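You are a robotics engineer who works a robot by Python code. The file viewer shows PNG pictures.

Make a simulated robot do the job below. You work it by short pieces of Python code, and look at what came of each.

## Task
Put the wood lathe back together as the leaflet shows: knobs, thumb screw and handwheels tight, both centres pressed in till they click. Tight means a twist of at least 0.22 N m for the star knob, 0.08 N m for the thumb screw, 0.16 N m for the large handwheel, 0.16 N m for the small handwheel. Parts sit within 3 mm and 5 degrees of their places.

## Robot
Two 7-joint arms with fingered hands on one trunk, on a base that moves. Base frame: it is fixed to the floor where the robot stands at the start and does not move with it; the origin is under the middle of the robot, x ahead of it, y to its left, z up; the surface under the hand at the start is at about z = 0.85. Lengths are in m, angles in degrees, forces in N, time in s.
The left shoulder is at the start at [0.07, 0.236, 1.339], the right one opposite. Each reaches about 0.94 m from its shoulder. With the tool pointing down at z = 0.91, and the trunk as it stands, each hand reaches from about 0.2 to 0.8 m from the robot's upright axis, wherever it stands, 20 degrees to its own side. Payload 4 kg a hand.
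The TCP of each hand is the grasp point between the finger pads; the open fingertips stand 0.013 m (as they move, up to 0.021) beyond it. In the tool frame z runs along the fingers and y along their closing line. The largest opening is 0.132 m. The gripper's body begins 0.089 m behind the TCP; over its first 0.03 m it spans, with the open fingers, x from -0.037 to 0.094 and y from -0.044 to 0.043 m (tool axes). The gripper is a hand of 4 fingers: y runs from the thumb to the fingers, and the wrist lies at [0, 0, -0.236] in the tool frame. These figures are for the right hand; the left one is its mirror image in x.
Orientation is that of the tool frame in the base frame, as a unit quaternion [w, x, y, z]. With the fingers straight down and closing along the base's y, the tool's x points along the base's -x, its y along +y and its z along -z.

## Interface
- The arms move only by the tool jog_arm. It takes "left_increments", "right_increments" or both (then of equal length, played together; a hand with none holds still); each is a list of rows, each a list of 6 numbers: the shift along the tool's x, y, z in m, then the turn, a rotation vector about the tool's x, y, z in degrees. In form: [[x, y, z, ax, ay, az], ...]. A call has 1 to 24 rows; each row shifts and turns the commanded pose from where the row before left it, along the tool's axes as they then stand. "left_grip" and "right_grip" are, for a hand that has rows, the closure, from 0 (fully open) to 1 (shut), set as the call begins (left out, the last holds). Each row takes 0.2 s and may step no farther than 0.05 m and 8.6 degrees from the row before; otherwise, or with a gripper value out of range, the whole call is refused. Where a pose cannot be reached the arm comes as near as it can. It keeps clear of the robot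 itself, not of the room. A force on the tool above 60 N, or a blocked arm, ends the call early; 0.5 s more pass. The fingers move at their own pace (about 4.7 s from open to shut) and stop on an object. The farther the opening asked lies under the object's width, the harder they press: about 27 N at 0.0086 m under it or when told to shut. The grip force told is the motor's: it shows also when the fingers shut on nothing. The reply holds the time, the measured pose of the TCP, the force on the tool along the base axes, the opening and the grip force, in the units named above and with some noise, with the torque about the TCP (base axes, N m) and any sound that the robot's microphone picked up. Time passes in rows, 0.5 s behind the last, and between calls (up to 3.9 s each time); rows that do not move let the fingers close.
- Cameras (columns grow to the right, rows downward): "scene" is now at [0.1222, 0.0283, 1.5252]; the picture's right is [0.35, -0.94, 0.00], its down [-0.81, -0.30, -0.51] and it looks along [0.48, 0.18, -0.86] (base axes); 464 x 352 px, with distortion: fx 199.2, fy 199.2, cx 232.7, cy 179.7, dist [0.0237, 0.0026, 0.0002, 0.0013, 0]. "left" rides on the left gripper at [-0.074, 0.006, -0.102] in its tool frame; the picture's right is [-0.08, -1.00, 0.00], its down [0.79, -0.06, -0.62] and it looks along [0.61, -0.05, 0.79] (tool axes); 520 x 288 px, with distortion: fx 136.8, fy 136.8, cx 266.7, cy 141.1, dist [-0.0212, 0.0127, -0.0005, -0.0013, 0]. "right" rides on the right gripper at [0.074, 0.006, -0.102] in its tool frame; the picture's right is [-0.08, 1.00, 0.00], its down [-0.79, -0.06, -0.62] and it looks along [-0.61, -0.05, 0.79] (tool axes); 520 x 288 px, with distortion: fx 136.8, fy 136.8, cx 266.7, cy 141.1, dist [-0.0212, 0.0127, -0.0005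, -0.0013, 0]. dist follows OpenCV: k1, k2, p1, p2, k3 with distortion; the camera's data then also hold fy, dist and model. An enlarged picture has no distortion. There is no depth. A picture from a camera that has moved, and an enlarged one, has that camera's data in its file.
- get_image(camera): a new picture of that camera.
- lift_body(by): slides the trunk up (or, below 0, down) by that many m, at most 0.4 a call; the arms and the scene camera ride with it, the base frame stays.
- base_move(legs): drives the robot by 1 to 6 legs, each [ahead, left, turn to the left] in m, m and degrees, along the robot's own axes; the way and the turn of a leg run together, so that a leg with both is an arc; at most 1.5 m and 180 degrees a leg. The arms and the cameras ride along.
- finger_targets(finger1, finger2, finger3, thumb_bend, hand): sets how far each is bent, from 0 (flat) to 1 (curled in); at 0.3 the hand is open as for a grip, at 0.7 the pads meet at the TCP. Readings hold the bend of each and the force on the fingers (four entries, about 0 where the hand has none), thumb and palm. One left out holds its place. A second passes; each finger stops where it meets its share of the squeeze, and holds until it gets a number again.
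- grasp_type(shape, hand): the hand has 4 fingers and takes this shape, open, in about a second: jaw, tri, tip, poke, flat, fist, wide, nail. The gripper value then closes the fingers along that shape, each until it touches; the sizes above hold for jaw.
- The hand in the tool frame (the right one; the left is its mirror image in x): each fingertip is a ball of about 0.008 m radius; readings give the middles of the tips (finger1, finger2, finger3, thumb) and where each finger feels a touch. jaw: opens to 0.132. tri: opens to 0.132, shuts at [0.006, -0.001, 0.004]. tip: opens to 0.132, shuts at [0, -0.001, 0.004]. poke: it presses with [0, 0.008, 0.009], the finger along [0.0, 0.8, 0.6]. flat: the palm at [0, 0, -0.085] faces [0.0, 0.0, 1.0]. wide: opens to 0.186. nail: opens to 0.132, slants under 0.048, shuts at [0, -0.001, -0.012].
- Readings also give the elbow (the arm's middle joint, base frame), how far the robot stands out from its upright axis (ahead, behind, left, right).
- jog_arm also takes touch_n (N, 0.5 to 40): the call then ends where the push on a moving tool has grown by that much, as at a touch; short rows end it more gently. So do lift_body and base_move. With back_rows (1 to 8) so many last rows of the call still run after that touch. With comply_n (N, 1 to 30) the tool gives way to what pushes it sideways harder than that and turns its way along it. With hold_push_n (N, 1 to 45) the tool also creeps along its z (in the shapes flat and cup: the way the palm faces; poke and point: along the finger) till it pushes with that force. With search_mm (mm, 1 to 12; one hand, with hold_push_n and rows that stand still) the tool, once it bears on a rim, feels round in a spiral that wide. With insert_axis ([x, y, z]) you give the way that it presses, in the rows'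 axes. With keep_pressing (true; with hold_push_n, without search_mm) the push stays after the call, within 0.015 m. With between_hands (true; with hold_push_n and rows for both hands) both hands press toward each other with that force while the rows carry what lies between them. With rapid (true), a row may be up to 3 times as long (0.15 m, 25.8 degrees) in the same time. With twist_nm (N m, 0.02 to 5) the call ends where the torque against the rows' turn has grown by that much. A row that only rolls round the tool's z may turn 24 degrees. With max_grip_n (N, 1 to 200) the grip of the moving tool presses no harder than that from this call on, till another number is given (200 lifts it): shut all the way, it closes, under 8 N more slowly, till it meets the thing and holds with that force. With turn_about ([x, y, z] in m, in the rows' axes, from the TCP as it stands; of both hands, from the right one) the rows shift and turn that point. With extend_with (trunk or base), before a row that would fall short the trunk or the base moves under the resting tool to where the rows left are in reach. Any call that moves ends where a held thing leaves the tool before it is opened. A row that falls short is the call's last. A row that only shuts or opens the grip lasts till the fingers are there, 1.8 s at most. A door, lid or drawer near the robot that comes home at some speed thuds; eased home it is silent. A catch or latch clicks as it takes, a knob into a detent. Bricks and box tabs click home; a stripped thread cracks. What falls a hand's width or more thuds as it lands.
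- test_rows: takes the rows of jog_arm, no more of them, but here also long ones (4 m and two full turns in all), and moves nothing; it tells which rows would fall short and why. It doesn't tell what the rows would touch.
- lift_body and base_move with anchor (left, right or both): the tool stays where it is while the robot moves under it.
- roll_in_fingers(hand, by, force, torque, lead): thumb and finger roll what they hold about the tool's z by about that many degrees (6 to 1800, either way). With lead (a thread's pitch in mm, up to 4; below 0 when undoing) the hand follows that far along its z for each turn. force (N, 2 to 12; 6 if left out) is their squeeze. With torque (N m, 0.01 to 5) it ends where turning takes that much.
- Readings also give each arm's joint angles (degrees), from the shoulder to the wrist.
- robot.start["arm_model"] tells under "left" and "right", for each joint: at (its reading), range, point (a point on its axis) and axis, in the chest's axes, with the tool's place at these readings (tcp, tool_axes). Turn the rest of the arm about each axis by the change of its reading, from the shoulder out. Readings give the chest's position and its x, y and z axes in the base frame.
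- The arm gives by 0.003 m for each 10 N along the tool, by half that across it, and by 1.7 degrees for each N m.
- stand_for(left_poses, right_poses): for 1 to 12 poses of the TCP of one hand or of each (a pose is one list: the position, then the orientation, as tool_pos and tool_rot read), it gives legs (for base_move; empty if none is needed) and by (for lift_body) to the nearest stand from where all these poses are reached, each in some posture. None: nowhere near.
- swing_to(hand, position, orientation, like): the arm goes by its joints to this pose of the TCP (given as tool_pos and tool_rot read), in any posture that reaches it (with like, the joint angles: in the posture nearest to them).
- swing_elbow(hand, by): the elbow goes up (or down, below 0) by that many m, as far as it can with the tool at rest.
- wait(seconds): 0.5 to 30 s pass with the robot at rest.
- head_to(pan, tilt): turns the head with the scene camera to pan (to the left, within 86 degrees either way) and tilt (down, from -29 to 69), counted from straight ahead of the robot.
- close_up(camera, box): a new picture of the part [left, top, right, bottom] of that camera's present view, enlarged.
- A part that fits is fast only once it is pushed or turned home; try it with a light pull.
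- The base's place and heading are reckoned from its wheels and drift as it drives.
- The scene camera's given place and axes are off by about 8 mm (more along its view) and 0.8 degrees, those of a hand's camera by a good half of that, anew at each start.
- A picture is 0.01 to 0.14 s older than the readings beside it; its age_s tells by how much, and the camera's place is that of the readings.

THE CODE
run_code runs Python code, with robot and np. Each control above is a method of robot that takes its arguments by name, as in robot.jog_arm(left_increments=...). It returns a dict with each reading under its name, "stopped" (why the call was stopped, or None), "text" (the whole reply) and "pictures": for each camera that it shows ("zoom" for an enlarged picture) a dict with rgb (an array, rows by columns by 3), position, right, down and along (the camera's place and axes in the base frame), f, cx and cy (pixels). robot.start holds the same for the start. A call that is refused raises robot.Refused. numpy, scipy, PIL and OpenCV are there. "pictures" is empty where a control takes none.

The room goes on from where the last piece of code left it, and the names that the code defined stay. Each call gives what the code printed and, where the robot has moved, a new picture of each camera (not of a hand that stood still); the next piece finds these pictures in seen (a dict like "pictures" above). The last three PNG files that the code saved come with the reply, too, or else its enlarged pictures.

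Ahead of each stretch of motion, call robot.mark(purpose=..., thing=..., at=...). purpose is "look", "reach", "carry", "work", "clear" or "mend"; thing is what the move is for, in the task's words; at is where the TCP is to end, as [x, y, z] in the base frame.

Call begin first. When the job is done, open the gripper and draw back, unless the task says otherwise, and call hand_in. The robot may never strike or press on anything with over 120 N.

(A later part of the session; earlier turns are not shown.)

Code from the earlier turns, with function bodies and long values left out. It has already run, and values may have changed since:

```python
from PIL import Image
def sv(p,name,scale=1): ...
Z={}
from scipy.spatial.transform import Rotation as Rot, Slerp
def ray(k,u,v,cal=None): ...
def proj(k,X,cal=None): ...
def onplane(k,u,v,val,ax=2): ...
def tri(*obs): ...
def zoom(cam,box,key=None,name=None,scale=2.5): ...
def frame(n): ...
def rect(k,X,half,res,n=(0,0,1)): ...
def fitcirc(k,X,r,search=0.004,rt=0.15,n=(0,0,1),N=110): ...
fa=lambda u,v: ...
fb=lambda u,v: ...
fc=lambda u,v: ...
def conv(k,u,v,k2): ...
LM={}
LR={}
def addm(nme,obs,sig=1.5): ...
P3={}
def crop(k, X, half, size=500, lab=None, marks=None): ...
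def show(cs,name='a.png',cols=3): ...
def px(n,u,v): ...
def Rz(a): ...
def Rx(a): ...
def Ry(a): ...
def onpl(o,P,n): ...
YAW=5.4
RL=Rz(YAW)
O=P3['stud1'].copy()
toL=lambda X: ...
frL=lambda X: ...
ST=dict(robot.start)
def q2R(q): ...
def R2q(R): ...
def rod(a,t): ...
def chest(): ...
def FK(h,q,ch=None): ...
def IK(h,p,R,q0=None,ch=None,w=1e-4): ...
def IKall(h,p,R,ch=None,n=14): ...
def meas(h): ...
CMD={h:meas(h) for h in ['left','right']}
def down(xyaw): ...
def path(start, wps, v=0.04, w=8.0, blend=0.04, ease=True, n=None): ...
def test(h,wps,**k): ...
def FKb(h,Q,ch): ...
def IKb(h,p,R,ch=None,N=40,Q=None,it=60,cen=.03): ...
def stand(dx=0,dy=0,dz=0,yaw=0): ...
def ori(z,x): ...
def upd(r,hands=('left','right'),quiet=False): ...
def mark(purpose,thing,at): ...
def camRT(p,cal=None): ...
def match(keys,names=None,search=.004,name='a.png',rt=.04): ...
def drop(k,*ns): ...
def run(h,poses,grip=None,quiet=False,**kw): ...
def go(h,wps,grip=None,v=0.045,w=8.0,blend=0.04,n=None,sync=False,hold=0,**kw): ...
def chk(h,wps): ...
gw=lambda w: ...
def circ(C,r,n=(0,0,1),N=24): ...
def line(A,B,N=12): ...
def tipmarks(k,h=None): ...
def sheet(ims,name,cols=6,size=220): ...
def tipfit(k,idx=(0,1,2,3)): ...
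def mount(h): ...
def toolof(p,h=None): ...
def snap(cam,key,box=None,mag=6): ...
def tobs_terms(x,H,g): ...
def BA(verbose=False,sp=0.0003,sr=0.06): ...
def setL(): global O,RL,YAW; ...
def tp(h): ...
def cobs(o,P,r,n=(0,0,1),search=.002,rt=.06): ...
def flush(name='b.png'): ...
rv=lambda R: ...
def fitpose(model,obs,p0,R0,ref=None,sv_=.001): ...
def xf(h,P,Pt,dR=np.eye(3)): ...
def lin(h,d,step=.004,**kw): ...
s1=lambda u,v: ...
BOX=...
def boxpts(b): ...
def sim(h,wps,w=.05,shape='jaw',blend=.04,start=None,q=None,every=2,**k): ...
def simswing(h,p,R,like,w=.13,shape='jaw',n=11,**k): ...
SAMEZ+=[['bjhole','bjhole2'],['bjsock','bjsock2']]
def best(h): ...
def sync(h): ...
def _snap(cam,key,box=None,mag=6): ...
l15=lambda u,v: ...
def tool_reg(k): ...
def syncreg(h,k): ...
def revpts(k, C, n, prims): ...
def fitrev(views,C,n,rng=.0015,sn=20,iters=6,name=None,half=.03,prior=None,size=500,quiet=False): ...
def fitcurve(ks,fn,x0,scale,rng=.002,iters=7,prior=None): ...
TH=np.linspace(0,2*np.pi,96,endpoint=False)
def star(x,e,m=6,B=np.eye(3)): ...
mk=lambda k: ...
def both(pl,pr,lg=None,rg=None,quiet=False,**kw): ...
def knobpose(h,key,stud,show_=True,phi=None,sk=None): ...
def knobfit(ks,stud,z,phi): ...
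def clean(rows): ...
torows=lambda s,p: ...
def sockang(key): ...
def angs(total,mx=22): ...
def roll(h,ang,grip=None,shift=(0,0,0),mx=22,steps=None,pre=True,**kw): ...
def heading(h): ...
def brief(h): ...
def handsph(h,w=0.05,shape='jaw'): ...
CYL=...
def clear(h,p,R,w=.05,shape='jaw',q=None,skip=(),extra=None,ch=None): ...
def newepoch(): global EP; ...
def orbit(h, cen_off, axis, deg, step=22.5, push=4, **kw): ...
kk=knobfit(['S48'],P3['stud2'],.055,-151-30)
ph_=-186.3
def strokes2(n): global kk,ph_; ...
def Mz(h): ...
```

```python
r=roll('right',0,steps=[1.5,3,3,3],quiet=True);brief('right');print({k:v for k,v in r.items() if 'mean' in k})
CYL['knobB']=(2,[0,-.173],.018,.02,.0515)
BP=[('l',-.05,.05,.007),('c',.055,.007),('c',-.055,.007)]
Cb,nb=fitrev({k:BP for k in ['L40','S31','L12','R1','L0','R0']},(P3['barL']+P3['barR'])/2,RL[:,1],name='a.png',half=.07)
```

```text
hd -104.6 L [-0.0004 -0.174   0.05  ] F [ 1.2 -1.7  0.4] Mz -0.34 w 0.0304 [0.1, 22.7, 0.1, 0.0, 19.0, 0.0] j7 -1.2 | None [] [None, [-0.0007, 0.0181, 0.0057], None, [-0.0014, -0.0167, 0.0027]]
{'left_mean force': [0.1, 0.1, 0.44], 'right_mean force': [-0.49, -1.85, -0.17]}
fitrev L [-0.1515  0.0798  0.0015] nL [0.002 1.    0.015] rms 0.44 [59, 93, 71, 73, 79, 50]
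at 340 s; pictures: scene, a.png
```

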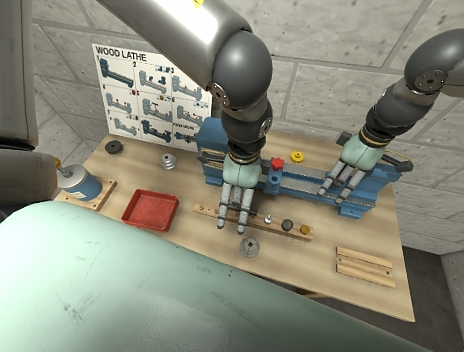

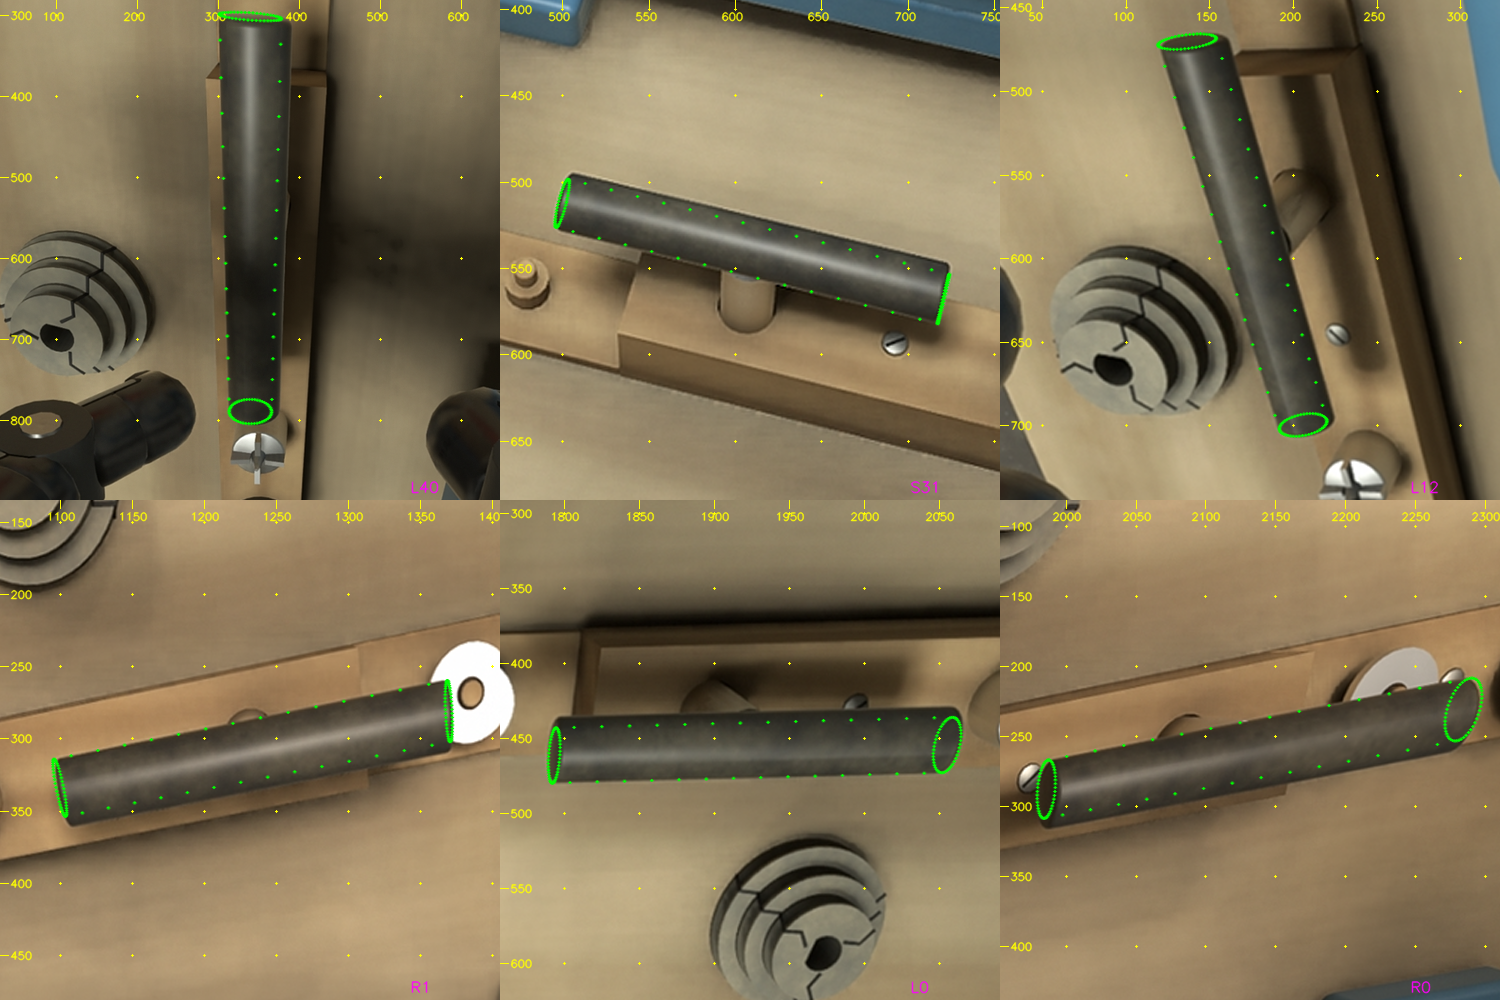

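```python
BP=[('l',-.05,.05,.008),('c',.055,.008),('c',-.055,.008)]
Cb,nb=fitrev({k:BP for k in ['L40','S31','L12','R1','L0','R0']},Cb+[.001,0,0],RL[:,1])
print(toL(P3['thumb']),toL(P3['live']))
def Rts(a): return ori([1,0,0],[0,0,1])@Rz(a)   # a=0: tool x up
pt=frL([-.103,0,.0447])
for h in ('right','left'): print(h,[(a,)+tuple((c[0],c[1][0]) for c in clear(h,pt,Rts(a),.028,'tip',skip=['bar','sock','bj'])[:1]) for a in range(-180,180,15)])
```

```text
fitrev L [-0.1504  0.0798  0.0005] nL [0.004 1.    0.009] rms 0.48 [66, 89, 92, 78, 89, 53]
[-0.15   -0.1153 -0.0268] [-0.1501 -0.0649 -0.0212]
right [(-180, ('crack', -9)), (-165, ('crack', -5)), (-150, ('crack', 4)), (-135, ('spur', 8)), (-120, ('spur', -3)), (-105, ('spur', -8)), (-90, ('spur', -7)), (-75, ('spur', 6)), (-60, ('spur', 20)), (-45, ('spur', 32)), (-30, ('spur', 37)), (-15, ('livetip', 31)), (0, ('livetip', 14)), (15, ('livetip', -4)), (30, ('live', -7)), (45, ('spur', -9)), (60, ('spur', -10)), (75, ('rack', -10)), (90, ('spur', -10)), (105, ('rack', -10)), (120, ('rack', -8)), (135, ('rack', -2)), (150, ('rack', 13)), (165, ('crack', 2))]
left [(-180, ('crack', 30)), (-165, ('livetip', 24)), (-150, ('livetip', 15)), (-135, ('spur', 8)), (-120, ('spur', -3)), (-105, ('spur', -8)), (-90, ('spur', -7)), (-75, ('spur', 6)), (-60, ('spur', 20)), (-45, ('live', 27)), (-30, ('rack', 25)), (-15, ('crack', 13)), (0, ('crack', -4)), (15, ('crack', -8)), (30, ('live', -7)), (45, ('spur', -9)), (60, ('spur', -10)), (75, ('rack', -10)), (90, ('spur', -10)), (105, ('rack', -10)), (120, ('rack', -8)), (135, ('rack', -2)), (150, ('rack', 13)), (165, ('rack', 33))]
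at 340 s; pictures: none, as the robot has not moved
```

```python
Xs=frL([-.1502,-.0155,-.022])
show([crop(k,Xs,.03,375) for k in ['S0','S31','L31','L0']]+[crop(k,frL([-.15,-.09,-.028]),.055,375) for k in ['S0','S31','L31','L0']],'a.png',cols=4)
show([crop('S1',(870,415),50,750),crop('S1',(810,410),50,750)],'b.png')
```

```text
at 340 s; pictures: a.png, b.png
```

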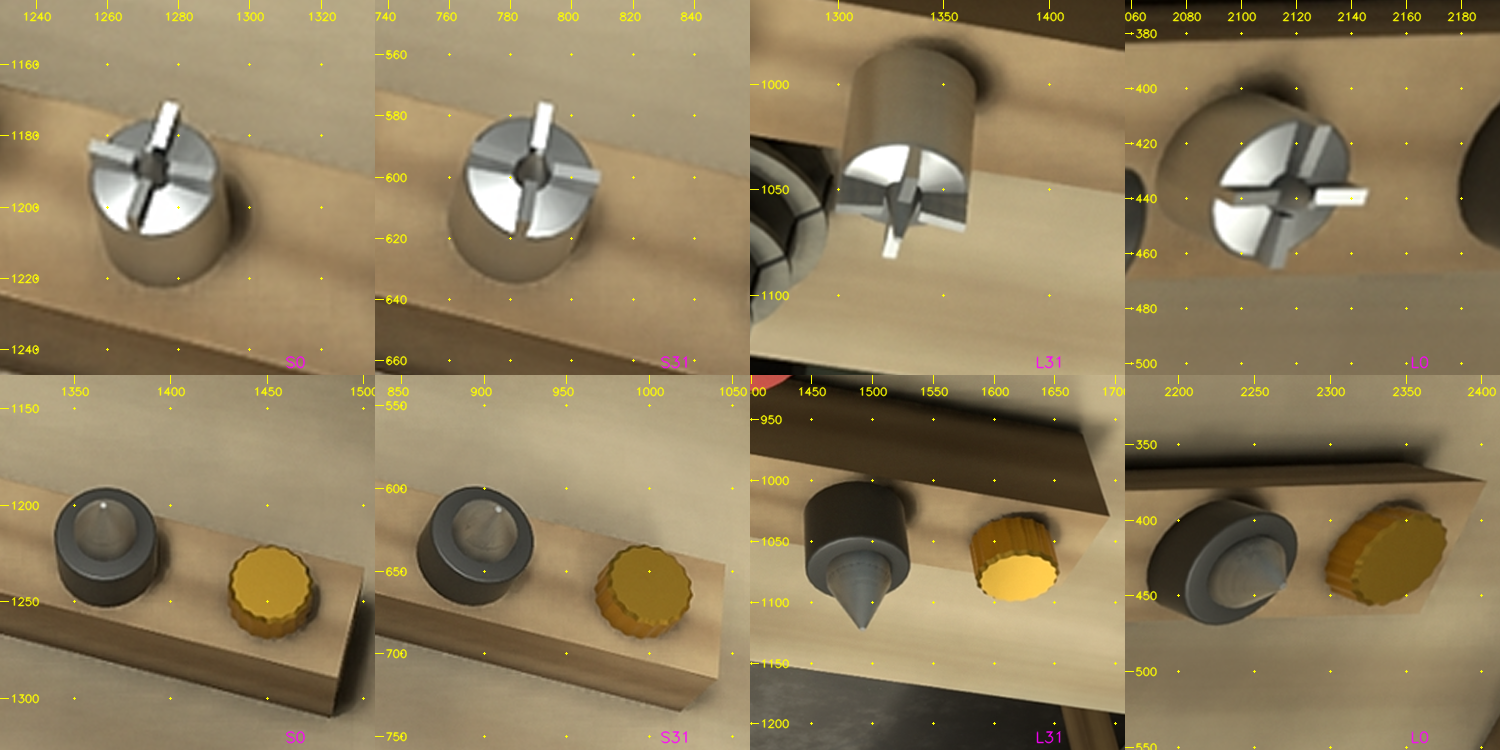

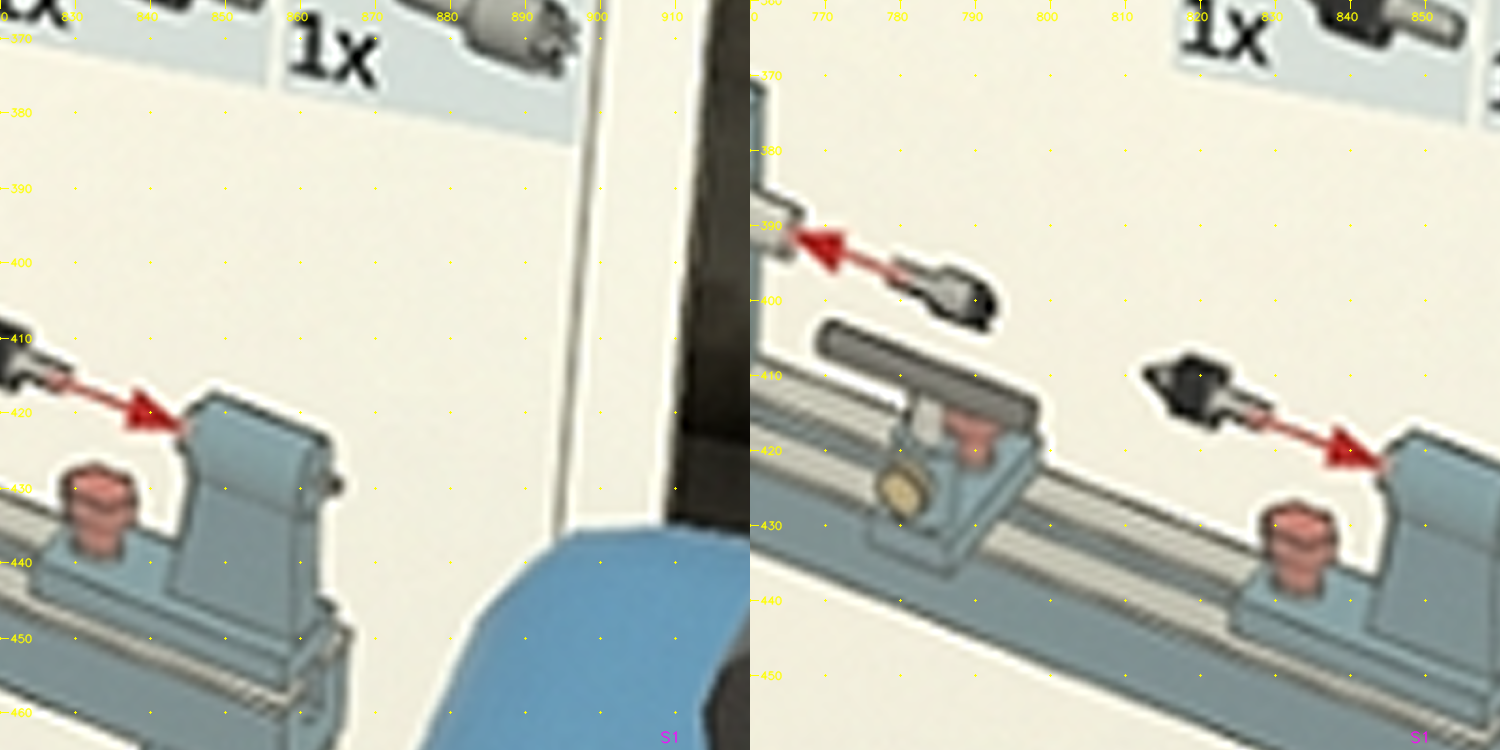

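```python
for n,o in {'livetip':[px('a',103,505),px('a',498,509),px('a',863,628),px('a',1285,585)],'spurblade+x':[px('a',172,103),px('a',546,103),px('a',910,203),px('a',1323,127)]}.items():
    X,e=tri(*o);print(n,toL(X),e)
V=['S0','S31','L31','L0']
def fc(ks,X,r):
    x=fitcurve(ks,lambda x,e:x[:3]+x[3]*np.stack([np.cos(TH+e),np.sin(TH+e),0*TH],1),[*X,r],[.01]*3+[.003]);print(toL(x[:3]),x[3]);return x
xs=fc(V,frL([-.1502,-.015,-.021]),.0105);xl=fc(V,P3['live'],.0147);xt=fc(V,P3['thumb'],.0115)
zr=O[2]-.0415
mk=[c_ for x in (xs,xl,xt) for c_ in (circ(x[:3],x[3]),circ([x[0],x[1],zr],x[3]))]
show([crop(k,frL([-.15,-.065,-.028]),.08,750,marks=mk) for k in ['S31','L31']],'a.png')
```

```text
livetip [-0.15   -0.0652 -0.0021] [0.1997 0.2443 0.1317 0.3505]
spurblade+x [-0.1407 -0.0099 -0.0125] [0.7856 0.2216 1.366  1.5973]
rms 0.47 [57, 33, 30, 34]
[-0.1509 -0.0152 -0.0217] 0.009302730937040505
rms 0.31 [94, 93, 76, 93]
[-0.1501 -0.0649 -0.0212] 0.014690627571951172
rms 0.39 [92, 74, 93, 63]
[-0.1498 -0.1148 -0.0267] 0.011258894418812601
at 340 s; pictures: a.png
```

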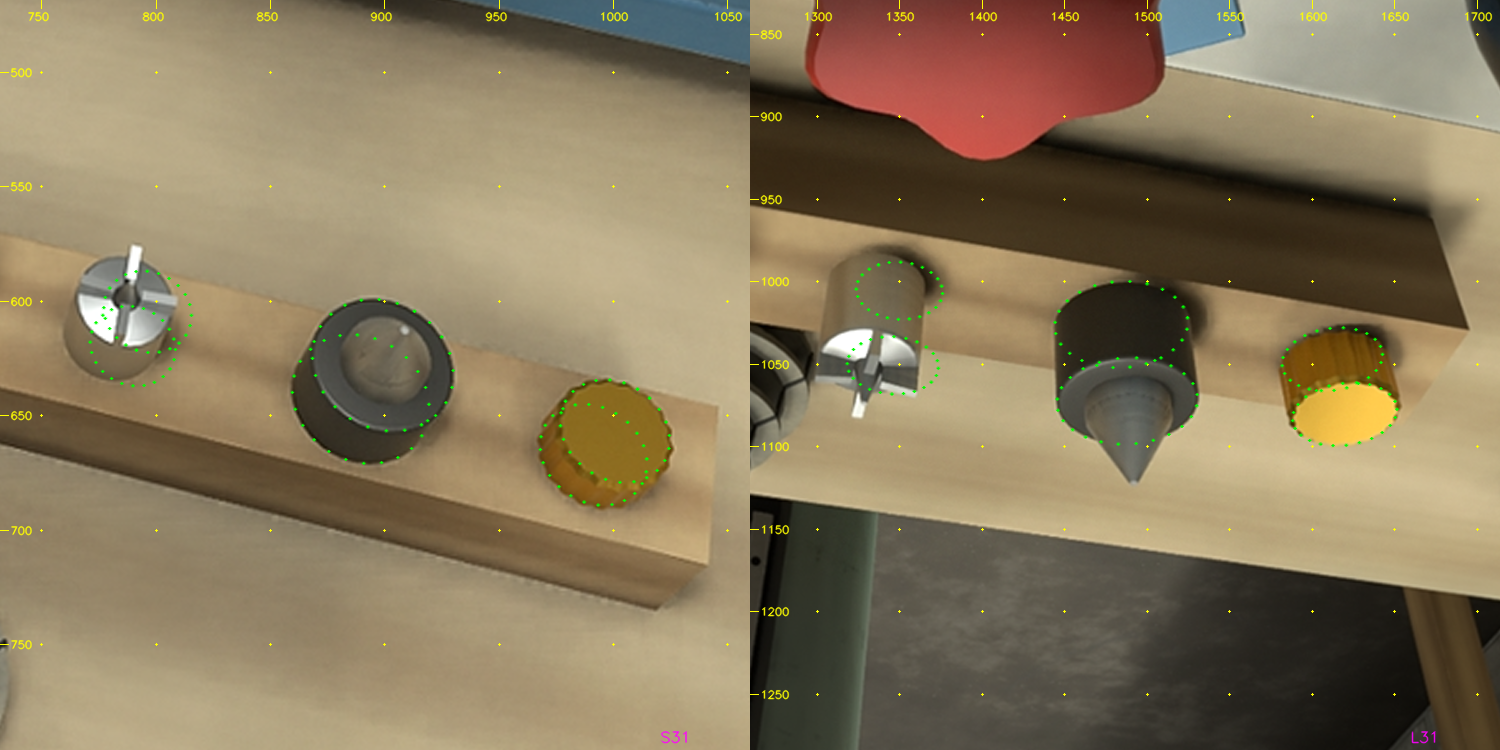

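```python
xs=fc(V,frL([-.1502,-.010,-.0185]),.010);P3['spur']=xs[:3].copy();LR['spur']=xs[3]
CYL['spur']=(2,toL(xs[:3])[:2],.0102,-.05,-.0125);CYL['live']=(2,[-.15,-.065],.0148,-.05,-.021);CYL['thumb']=(2,[-.15,-.115],.012,-.05,-.0267);BOX['rack']=([-.169,-.138,-.08],[-.131,.12,-.0415])
P7=lambda p,R:[float(v) for v in p]+R2q(R)
print(robot.stand_for(right_poses=[P7(pt,Rts(-140)),P7(pt,Rts(-70)),P7(pt,Rts(0)),P7(pt-RL[:,0]*.03,Rts(-140))])['text'])
print(ST['robot x, y, heading'],ST['chest position'])
for s in [(.033,.2,-.07),(-.05,.2,-.07),(-.12,.2,-.07),(-.05,.3,-.07),(-.12,.3,-.07),(-.18,.3,-.07),(-.12,.3,-.15)]:
    out=[]
    for p,R in [(pt,Rts(-140)),(pt,Rts(0)),(pt-RL[:,0]*.03,Rts(-70))]:
        Q,mg,pts=IKb('right',p,R,stand(*s),N=24);out.append((int(mg[0]),Q[0].round().astype(int).tolist()))
    print(s,out,pts[0,3].round(2),pts[0,5].round(2))
Image.fromarray(Z['L15']['rgb']).resize((1470,645)).save('a.png')
```

```text
rms 0.38 [81, 86, 65, 81]
[-0.15   -0.01   -0.0208] 0.010107726844577326
legs: []
by: 0.0
[0.0332, 0.2014, -0.1] [0.0351, 0.2004, 1.2704]
(0.033, 0.2, -0.07) [(21, [-23, 10, -65, 123, 56, 7, -70]), (21, [-26, 9, -63, 123, 52, 8, 69]), (20, [-25, 13, -70, 124, 60, 10, -1])] [-0.03 -0.08  0.95] [0.16 0.19 0.97]
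(-0.05, 0.2, -0.07) [(26, [-13, 7, -58, 118, 52, -3, -66]), (26, [-14, 7, -58, 118, 52, -3, 74]), (24, [-14, 10, -63, 120, 57, -1, 3])] [-0.05 -0.07  0.93] [0.16 0.19 0.97]
(-0.12, 0.2, -0.07) [(29, [-2, 7, -56, 110, 53, -10, -60]), (29, [-2, 7, -56, 110, 52, -10, 80]), (29, [-7, 7, -57, 114, 52, -7, 7])] [-0.08 -0.05  0.92] [0.16 0.19 0.97]
(-0.05, 0.3, -0.07) [(17, [-16, 23, -52, 127, 51, -7, -56]), (17, [-16, 23, -52, 127, 51, -7, 83]), (14, [-13, 29, -63, 129, 61, -5, 13])] [-0.04 -0.08  0.96] [0.16 0.19 0.97]
(-0.12, 0.3, -0.07) [(24, [-3, 24, -53, 119, 51, -15, -49]), (24, [-3, 23, -52, 119, 51, -14, 91]), (20, [-9, 24, -52, 123, 51, -12, 18])] [-0.08 -0.05  0.94] [0.16 0.19 0.97]
(-0.18, 0.3, -0.07) [(31, [-1, 17, -42, 112, 39, -16, -47]), (32, [9, 25, -57, 111, 52, -20, 99]), (28, [3, 25, -54, 116, 51, -18, 25])] [-0.07 -0.06  0.94] [0.16 0.19 0.97]
(-0.12, 0.3, -0.15) [(13, [-2, 20, -50, 131, 51, -25, -61]), (13, [-2, 20, -49, 131, 51, -25, 79]), (9, [-8, 20, -49, 135, 51, -22, 6])] [-0.07 -0.03  0.85] [0.16 0.19 0.97]
at 340 s; pictures: scene, a.png
```

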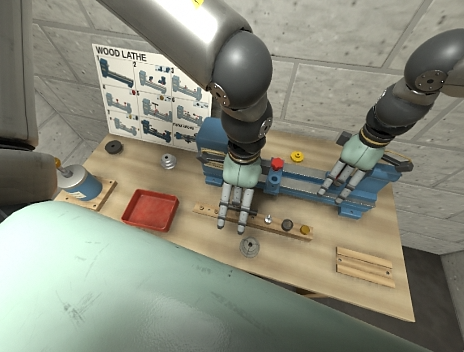

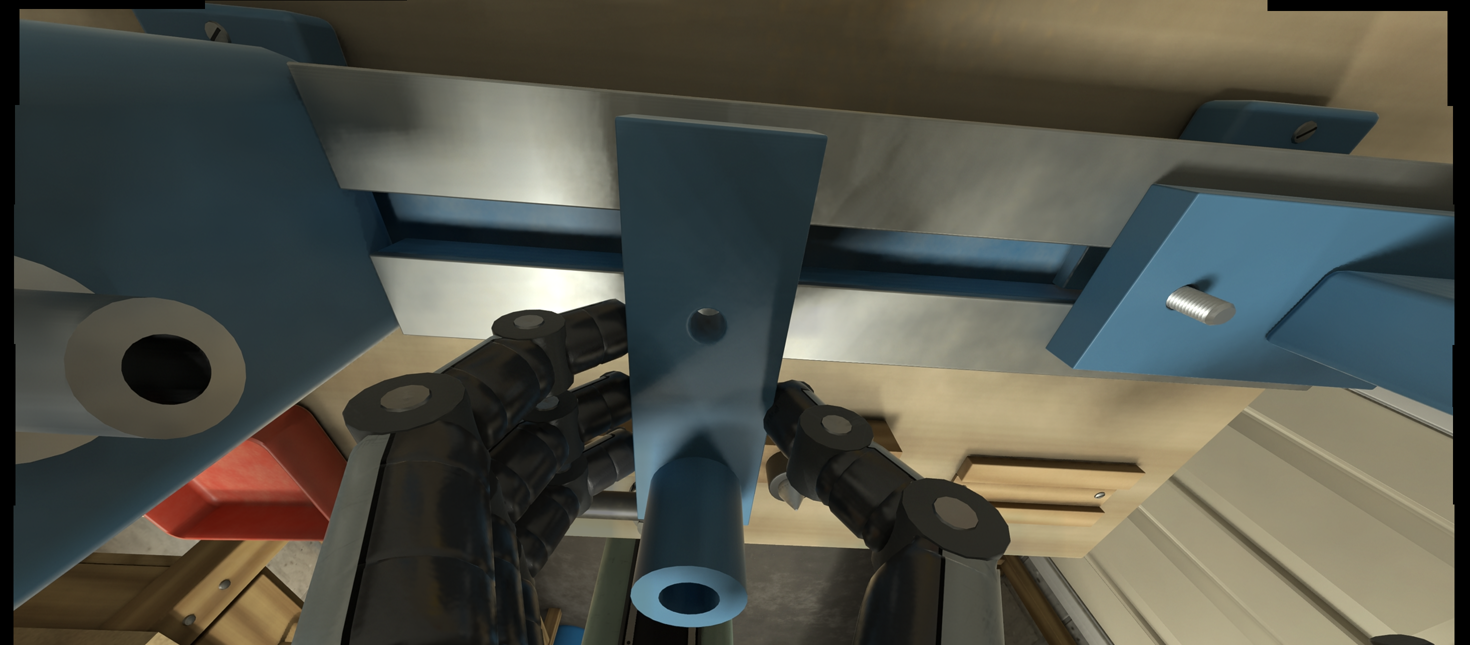

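```python
mark('clear','star knob',frL([-.15,-.21,.09]))
run('right',[CMD['right']],grip=gw(.042),quiet=True)
print(clear('left',*meas('left'),.132,'jaw'))
prb=Cb+[0,0,.003];Rrb=down(270+YAW);mark('reach','tool rest',prb)
sync('right');sync('left')
wr=[(frL([0,-.173,.095]),down(260)),(frL([-.07,-.17,.1]),down(268)),(frL([-.145,-.21,.09]),down(275))]
sim('right',wr,.042,'tip',every=1)
r=both(path(CMD['left'],[(prb+[0,0,.075],Rrb)],n=8),path(CMD['right'],wr,n=8))
print(clear('left',*meas('left'),.132,'jaw'))
```

```text
[('head', (42, 47)), ('spindle', (43, 46)), ('sock', (56, 44))]
0 [-0.    -0.173  0.071] [ 118   28 -122  107  -66   19   -1] 18 [('knobB', (11, 34)), ('quill', (30, 67)), ('barrel', (32, 68))]
1 [-0.017 -0.172  0.094] [ 124   29 -124  112  -64   21   -3] 19 [('quill', (26, 66)), ('knobB', (29, 64)), ('barrel', (33, 67))]
2 [-0.058 -0.173  0.098] [ 126   31 -123  121  -64   20   -2] 20 [('quill', (30, 67)), ('barrel', (35, 68)), ('knobB', (35, 64))]
3 [-0.097 -0.185  0.096] [ 128   36 -123  129  -64   18   -2] 14 [('barrel', (42, 69)), ('quill', (43, 69)), ('ts', (48, 68))]
4 [-0.134 -0.204  0.091] [ 130   42 -124  137  -66   16   -4] 7 [('barrel', (60, 70)), ('ts', (67, 70)), ('quill', (67, 70))]
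5 [-0.145 -0.21   0.09 ] [ 130   43 -124  139  -66   15   -5] 4 [('barrel', (68, 70)), ('ts', (75, 70)), ('quill', (76, 70))]
t 343.1 stopped: None {"left joints allow a turn about the tool's z of": [200.0, -140.0], "right joints allow a turn about the tool's z of": [170.0, -160.0]}
  left pos [0.3676 0.2867 1.0033] L [-0.1495  0.0795  0.0774] err mm [ 0.9 -0.1 -1.1] deg [ 0.1 -0.1  0.3] F [0.0, -0.2, -0.8] M [0.0, 0.01, 0.02] w 0.0448 g 0.1 [0.0, 0.0, 0.0, 0.0, 0.0, 0.0] q [ 125   22 -115  139  -59   13   29]
  right pos [ 0.398  -0.0015  1.0144] L [-0.1458 -0.2102  0.0885] err mm [-0.8 -0.3 -1.5] deg [-0.1 -0.6 -0.2] F [-0.3, -0.1, 0.0] M [0.01, 0.0, -0.01] w 0.042 g 0.1 [0.0, 0.0, 0.0, 0.0, 0.0, 0.0] q [ 124   46 -117  140  -72   14   -4]
[('head', (45, 44)), ('spindle', (55, 47)), ('sock', (57, 44))]
at 343 s; pictures: scene, right, left
```

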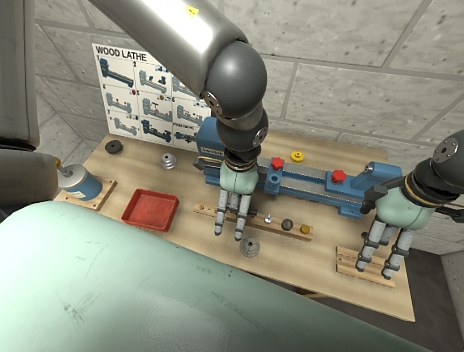

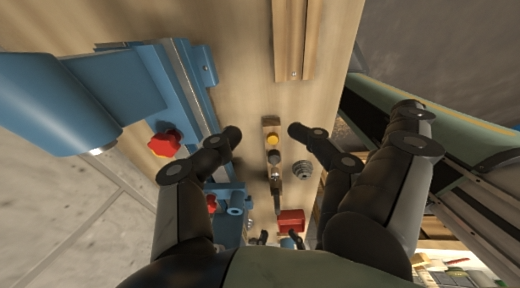

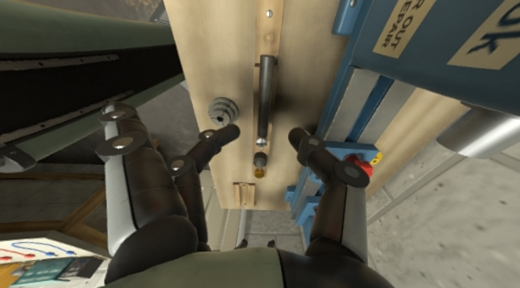

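```python
snap('left','L51',[200,0,330,185]);snap('scene','S51',[240,130,380,270])
P3['sock2']=frL([-.0628,0,.0578]);LR['sock2']=.016;SAMEZ.append(['sock','sock2'])
match(['L51'],['crack','scrC','live'],search=.003,name='b.png');match(['S51'],['sock2','crack','live','thumb','scrB','yhub','quill2','spur'],search=.002,name='c.png');BA(['sock2']);setL()
Cb,nb=fitrev({k:BP for k in ['L51','L40','S31','L12','R1','L0','R0']},Cb,RL[:,1]);fitrev({'L51':BP},Cb,RL[:,1],name='a.png',half=.07,prior=lambda c,n:[(c[2]-Cb[2])/.0001])
prb=Cb+[0,0,.0035];syncreg('left','L51')
r=go('left',[(prb+[0,0,.02],Rrb),(prb,Rrb)],grip=gw(.024),v=.02)
r=run('left',[CMD['left']],grip=gw(.003),max_grip_n=22);print(ST['left_fingertips'])
```

```text
scene [5.6 2.2 2.4] [ 0.33 -0.39  0.06] +- [0.4 0.5 0.4] [0.05 0.04 0.03]
left [ 2.8 -0.7  0.7] [-0.14 -0.22  0.32] +- [0.2 0.2 0.3] [0.04 0.04 0.04]
right [2.1 1.2 1.4] [ 0.14  0.06 -0.18] +- [0.2 0.2 0.3] [0.05 0.04 0.04]
ET {0: array([ 1.09,  1.76, -0.08]), 1: array([ 0.22, -0.53, -0.04])}
cost 180 600 {'R43': (0.35, 0.058), 'S43': (0.04, 0.021), 'S48': (0.04, 0.02), 'L51': (0.43, 0.071), 'S51': (0.1, 0.03)}
YAW 5.295272209333375 [0.524  0.2213 0.9259]
fitrev L [-0.1504  0.0797  0.0005] nL [0.002 1.    0.007] rms 0.48 [63, 61, 91, 87, 79, 87, 55]
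fitrev L [-0.1495  0.0796  0.0004] nL [ 0.005  1.    -0.001] rms 0.46 [75]
t 344.5 stopped: None {"left joints allow a turn about the tool's z of": [200.0, -150.0]}
  left pos [0.3669 0.288  0.929 ] L [-0.1503  0.0809  0.0031] err mm [-0.   1.2 -0.9] deg [ 0.   0.  -0.2] F [-0.3, 1.0, -0.2] M [-0.04, 0.01, -0.02] w 0.0245 g 0.1 [0.1, 0.0, 0.1, 0.1, 0.0, 0.0] q [ 115   18 -122  136  -57    0   26]
t 346.0 stopped: None {'left_mean force': [-0.01, -0.21, 0.18], 'left_touch': [None, [-0.0002, 0.0088, 0.0043], None, [0.0002, -0.0074, 0.0032]], 'right_mean force': [0.09, 0.24, -0.11], "left joints allow a turn about the tool's z of": [200.0, -150.0]}
  left pos [0.3669 0.2883 0.9286] L [-0.1503  0.0812  0.0027] err mm [-0.   1.5 -1.3] deg [ 0.   0.  -0.2] F [-0.7, -0.2, 1.2] M [-0.03, -0.02, 0.01] w 0.0145 g 22.3 [0.0, 18.8, 0.0, 0.1, 18.8, 0.0] q [ 115   18 -122  136  -57    0   26]
[[-0.0229, 0.0901, -0.0015], [0.0005, 0.0128, 0.0032], [0.023, 0.0913, -0.0048], [0.0001, -0.0151, 0.0029]]
at 346 s; pictures: scene, left, b.png, c.png, a.png
```

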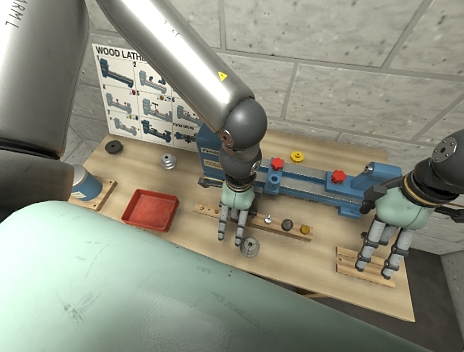

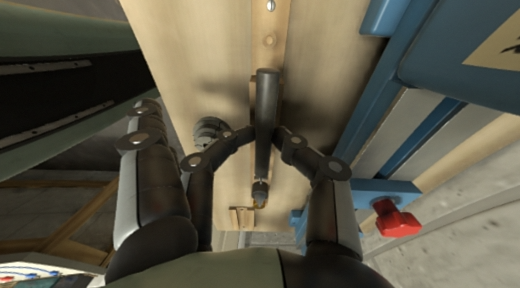

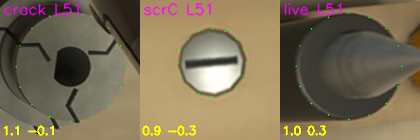

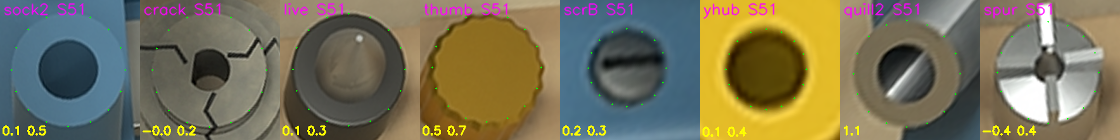

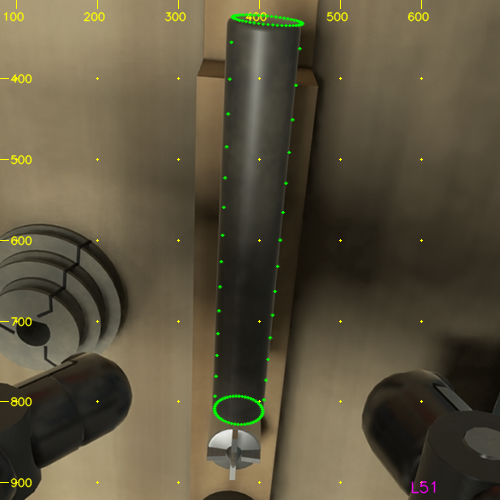

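```python
SK=onplane('S51',*LM['sock2']['S51'],P3['sock'][2]);P3['sock2']=SK;print(toL(SK))
mark('carry','tool rest',SK+[0,0,.04]);BOX.pop('bar')
p0=CMD['left'][0];ph=SK+[0,0,.094]
wl=[(p0+[0,0,.075],Rrb),(frL([-.11,.03,.15]),Rrb),(ph,Rrb)]
sim('left',wl,.015,'tip',extra=[[0,0,.072,.008],[.05,0,.003,.008],[-.05,0,.003,.008]],every=1,blend=.03)
r=go('left',wl,v=.02,blend=.03)
snap('left','L52',[200,30,330,200]);snap('scene','S52',[215,110,380,270]);snap('right','R52',[180,120,330,250])
match(['S52'],['live','thumb','scrB','quill2','scrA','scrC'],search=.002,name='b.png');match(['R52'],['sock2','live','thumb','crack'],search=.003,name='c.png')
show([crop(k,SK+[0,0,.04],.075,500) for k in ['L52','S52','R52']])
```

```text
[-0.0628  0.0001  0.0578]
0 [-0.15   0.081  0.022] [ 117   20 -120  137  -58    4   26] 7 [('rack', (-8, 74)), ('table', (18, 74)), ('spur', (36, 75))]
1 [-0.15   0.079  0.061] [ 123   22 -117  138  -59   10   27] 5 [('rack', (23, 74)), ('table', (57, 74)), ('head', (60, 70))]
2 [-0.141  0.068  0.095] [ 127   22 -115  136  -59   17   27] 8 [('rack', (57, 74)), ('head', (63, 70)), ('sock', (65, 75))]
3 [-0.125  0.048  0.124] [ 131   20 -113  131  -58   23   25] 13 [('sock', (54, 74)), ('bj', (55, 74)), ('head', (75, 76))]
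4 [-0.103  0.027  0.147] [ 133   17 -114  125  -58   28   22] 19 [('sock', (29, 74)), ('bj', (54, 74)), ('head', (68, 76))]
5 [-0.073  0.006  0.151] [ 133   13 -115  117  -58   30   18] 25 [('sock', (13, 74)), ('bj', (53, 74)), ('knobA', (54, 74))]
6 [-0.063  0.     0.152] [ 132   12 -116  114  -58   31   17] 26 [('sock', (14, 74)), ('knobA', (45, 74)), ('bj', (54, 74))]
t 349.1 stopped: None {'left_touch': [None, [0.0, 0.009, 0.004], None, [0.0002, -0.0082, 0.0031]], "left joints allow a turn about the tool's z of": [200.0, -160.0]}
  left pos [0.4595 0.216  1.0771] L [-0.0647  0.0007  0.1512] err mm [-2.   0.4 -0.6] deg [ 0.1  0.1 -0.2] F [-0.7, 0.0, -2.9] M [-0.02, -0.02, 0.01] w 0.0144 g 21.8 [0.0, 18.9, 0.0, 0.1, 18.7, 0.1] q [ 130   13 -113  114  -62   30   16]
at 349 s; pictures: scene, left, b.png, c.png, a.png
```

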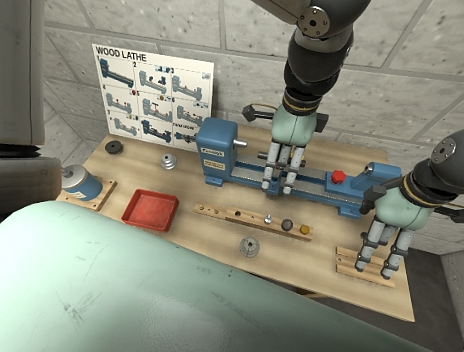

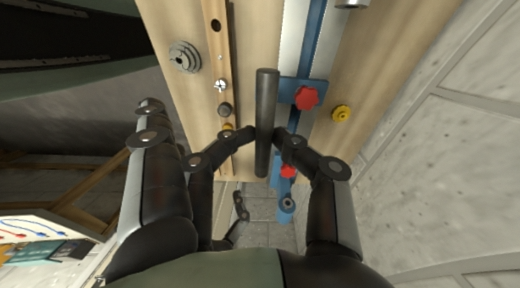

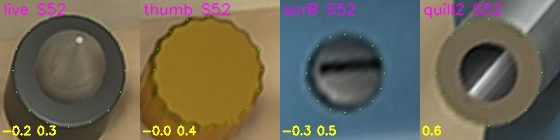

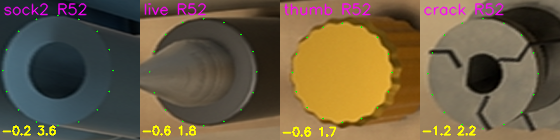

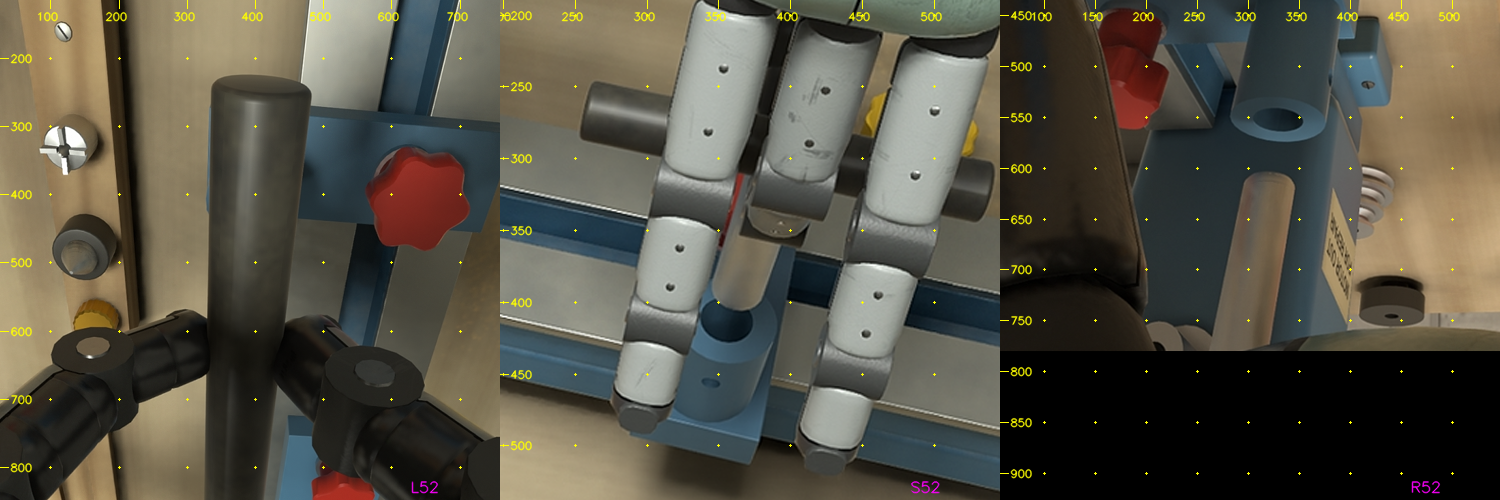

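```python
match(['R52'],['sock2'],search=.005,name='c.png');match(['L52'],['live','spur','scrD','quill2'],search=.003,name='b.png');BA(['sock2'])
t=tool_reg('L52');Cb2,nb2=fitrev({'L52':BP,'S52':BP},t[0]+[0,-.0013,-.003],RL[:,1],rng=.002)
PP=[('l',.003,.04,.0079),('c',0,.0075,1)]
Cp,npost=fitrev({'S52':PP,'R52':PP},Cb2-[0,0,.0715],[0,0,1],rng=.002,name='a.png',half=.04,sn=3,size=600)
for k in ['S52','R52']: print(toL(onplane(*cobs(k,P3['sock2'],.0086),P3['sock2'][2])))
flush('c.png')
```

```text
scene [5.5 2.  2.4] [ 0.32 -0.38  0.08] +- [0.4 0.5 0.3] [0.04 0.04 0.03]
left [ 2.8 -0.6  0.6] [-0.13 -0.24  0.33] +- [0.2 0.2 0.3] [0.04 0.04 0.04]
right [2.1 1.3 1.4] [ 0.18  0.05 -0.15] +- [0.2 0.2 0.3] [0.05 0.04 0.04]
ET {0: array([ 1.11,  1.86, -0.08]), 1: array([ 0.21, -0.47, -0.03])}
sock2 [0.4613 0.2157 0.9841] L [-0.063   0.0003  0.0582] [0.3 0.3 0.4] {'S51': 0.1, 'R52': 0.2}
cost 192 626 {'L51': (0.43, 0.07), 'S51': (0.09, 0.027), 'L52': (0.18, 0.04), 'S52': (0.04, 0.025), 'R52': (0.51, 0.1)}
fitrev L [-0.0641  0.0005  0.1517] nL [-0.004  0.999  0.045] rms 0.39 [59, 67]
fitrev L [-0.0642  0.0002  0.0776] nL [-0.002  0.003  1.   ] rms 0.36 [48, 52]
[-0.063   0.0002  0.0582]
[-0.063   0.0003  0.0582]
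at 349 s; pictures: b.png, a.png, c.png
```

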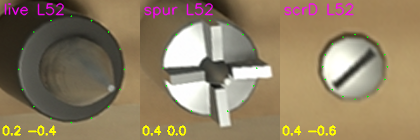

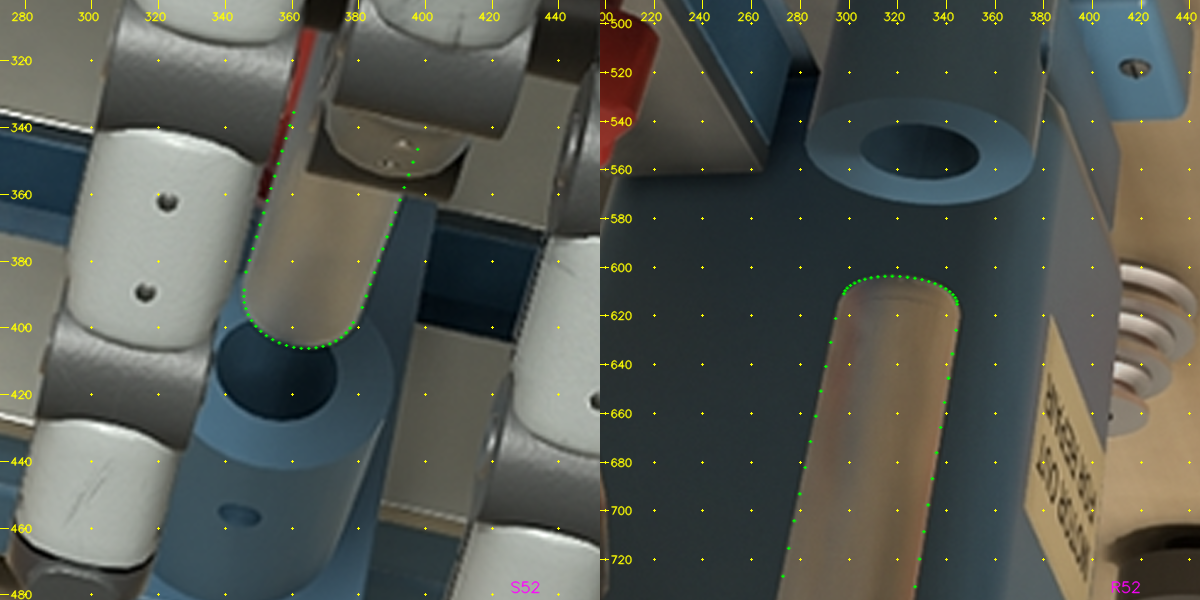

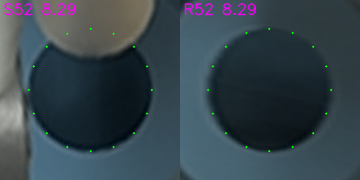

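```python
p1,R1=xf('left',Cp,P3['sock2']+[0,0,.009])
zs=[0,.004,.007,.009,.011,.013]+list(np.arange(.017,.062,.004))
r=run('left',[(p1-[0,0,z],R1) for z in zs],touch_n=6)
print('foot z',toL(meas('left')[0])[2]-.0736)
snap('scene','S53',[245,130,325,210]);snap('right','R53',[195,170,280,250]);show([crop(k,SK+[0,0,.01],.05,500) for k in ['S53','R53']])
```

```text
t 353.4 stopped: stopped in row 18 (left hand): the force on the tool changed by as much as was asked; the commanded pose now lies on the row's line, as far along as the tool got {'left_touch': [None, [0.0, 0.0091, 0.0031], None, [0.0, -0.008, 0.0031]], "left joints allow a turn about the tool's z of": [200.0, -160.0], 'stopped in row 18 (left hand)': "the force on the tool changed by as much as was asked; the commanded pose now lies on the row's line, as far along as the tool got"}
  left pos [0.4614 0.216  1.0182] L [-0.0628  0.0005  0.0923] err mm [-1.2  0.2 12. ] deg [ 0.   0.  -0.2] F [0.0, 0.0, -1.0] M [0.0, 0.0, 0.02] w 0.0147 g 22.1 [0.0, 21.0, 0.0, 0.0, 20.7, 0.1] q [ 123   11 -116  115  -60   22   17]
foot z 0.018694194245032048
at 353 s; pictures: scene, left, a.png
```

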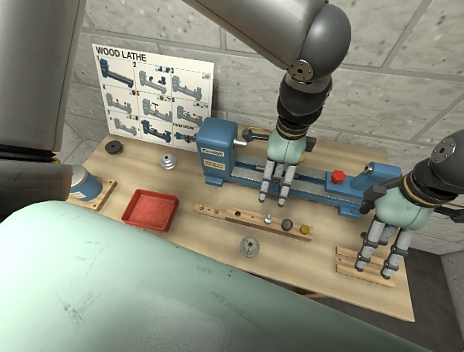

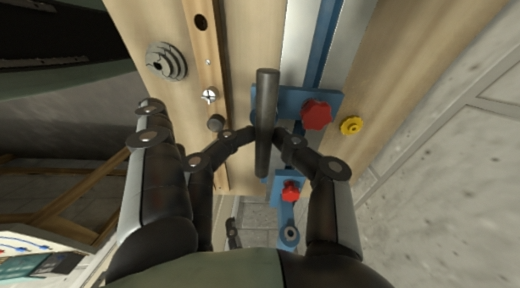

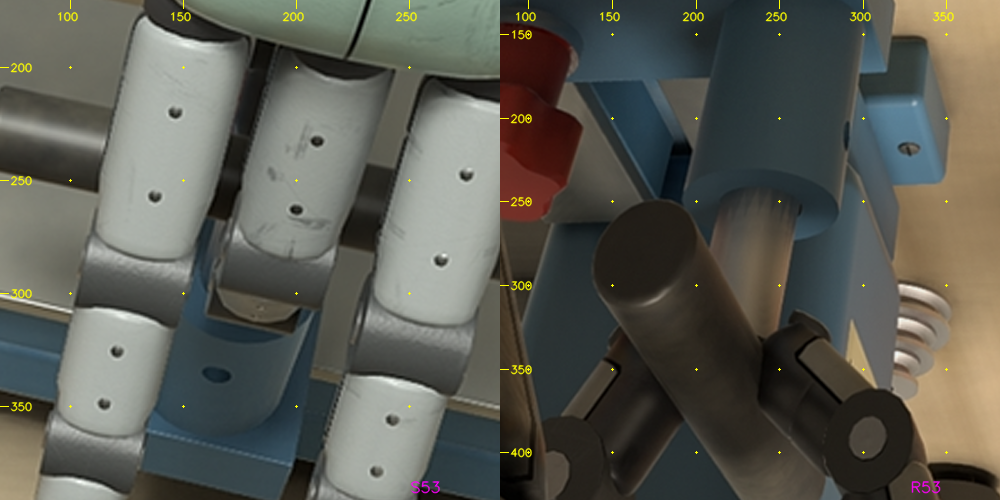

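```python
CYL['rest']=(1,[-.063,.089],.008,-.055,.055);CYL['post']=(2,[-.063,0],.008,0,.089)
def Rfrom(s_t,s_w,az,ref):
    # tool orientation that maps tool vector s_t to world s_w; az turns the hand's body round s_w, 0: body toward ref
    s_t=np.array(s_t,float);u=np.array([0,0,-1.])+s_t*s_t[2];u/=np.linalg.norm(u)
    s_w=np.array(s_w,float);w=Rot.from_rotvec(s_w*np.radians(az)).apply(ref)
    return np.array([s_w,w,np.cross(s_w,w)]).T@np.array([s_t,u,np.cross(s_t,u)])
GP=np.array([0,0,.004])
def cplan(h,head,face,ins,al,sg,w,skip,stand_=None,azp=range(-90,91,15),azi=range(-90,91,15)):
    s_t=[sg*np.sin(np.radians(al)),0,np.cos(np.radians(al))];q0=[ST[h+'_joint angles']];o=[]
    for az in azp:
        R=Rfrom(s_t,[0,0,-1],az,-RL[:,0]);p=head-R@GP;c=clear(h,p,R,w,'tip',skip=skip)[0]
        if c[1][0]>=0: Q,mg,_=IKb(h,p,R,stand_,Q=q0,it=40);o.append((az,c[0],c[1][0],int(mg[0])))
    print(al,sg,'pick',o);o=[]
    for az in azi:
        R=Rfrom(s_t,ins,az,np.array([0,0,1.]));p=face-R@GP;c=min([clear(h,p-ins*d,R,w,'tip',skip=skip)[0] for d in (0,.035)],key=lambda c:c[1][0])
        if c[1][0]>=-1: Q,mg,_=IKb(h,p-ins*.035,R,stand_,Q=q0,it=40);o.append((az,c[0],c[1][0],int(mg[0])))
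    print('    ins',o)
hs=P3['spur']-[0,0,.007];print(toL(hs))
for al in (35,50):
    for sg in (1,-1): cplan('left',hs,P3['nose']-RL[:,1]*.015,RL[:,1],al,sg,.026,['spur'])
```

```text
[-0.1502 -0.0098 -0.0286]
35 1 pick [(-90, 'rack', 4, -32), (45, 'rack', 4, 1)]
    ins [(-15, 'rest', 6, -153), (0, 'spindle', 9, -223), (15, 'spindle', 9, -264), (30, 'spindle', 9, -316), (45, 'bj', 8, -358)]
35 -1 pick [(-60, 'bed', 3, -83), (-45, 'livetip', 3, -51), (15, 'rack', 4, -2), (30, 'rack', 4, 3), (45, 'rack', 4, 1), (60, 'rack', 4, 2), (75, 'crack', 0, 5)]
    ins [(15, 'rest', 7, -264), (30, 'spindle', 9, -316), (45, 'spindle', 9, -250), (60, 'spindle', 9, -399), (75, 'spindle', 9, -428)]
50 1 pick [(-90, 'rack', 4, -132), (45, 'rack', 4, 1)]
    ins [(-30, 'rest', -1, -21), (-15, 'spindle', 9, -18), (0, 'spindle', 9, -76), (15, 'spindle', 9, -91), (30, 'spindle', 9, -235), (45, 'spindle', 9, -298), (60, 'bj', -1, -321)]
50 -1 pick [(-60, 'rack', 4, -115), (15, 'rack', 4, -134), (30, 'rack', 4, -192), (45, 'rack', 4, 1), (60, 'rack', 4, 1)]
    ins [(15, 'spindle', 9, -95), (30, 'spindle', 9, -236), (45, 'spindle', 9, -170), (60, 'spindle', 9, -237), (75, 'spindle', 9, -296), (90, 'knobA', 8, -392)]
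at 353 s; pictures: none, as the robot has not moved
```

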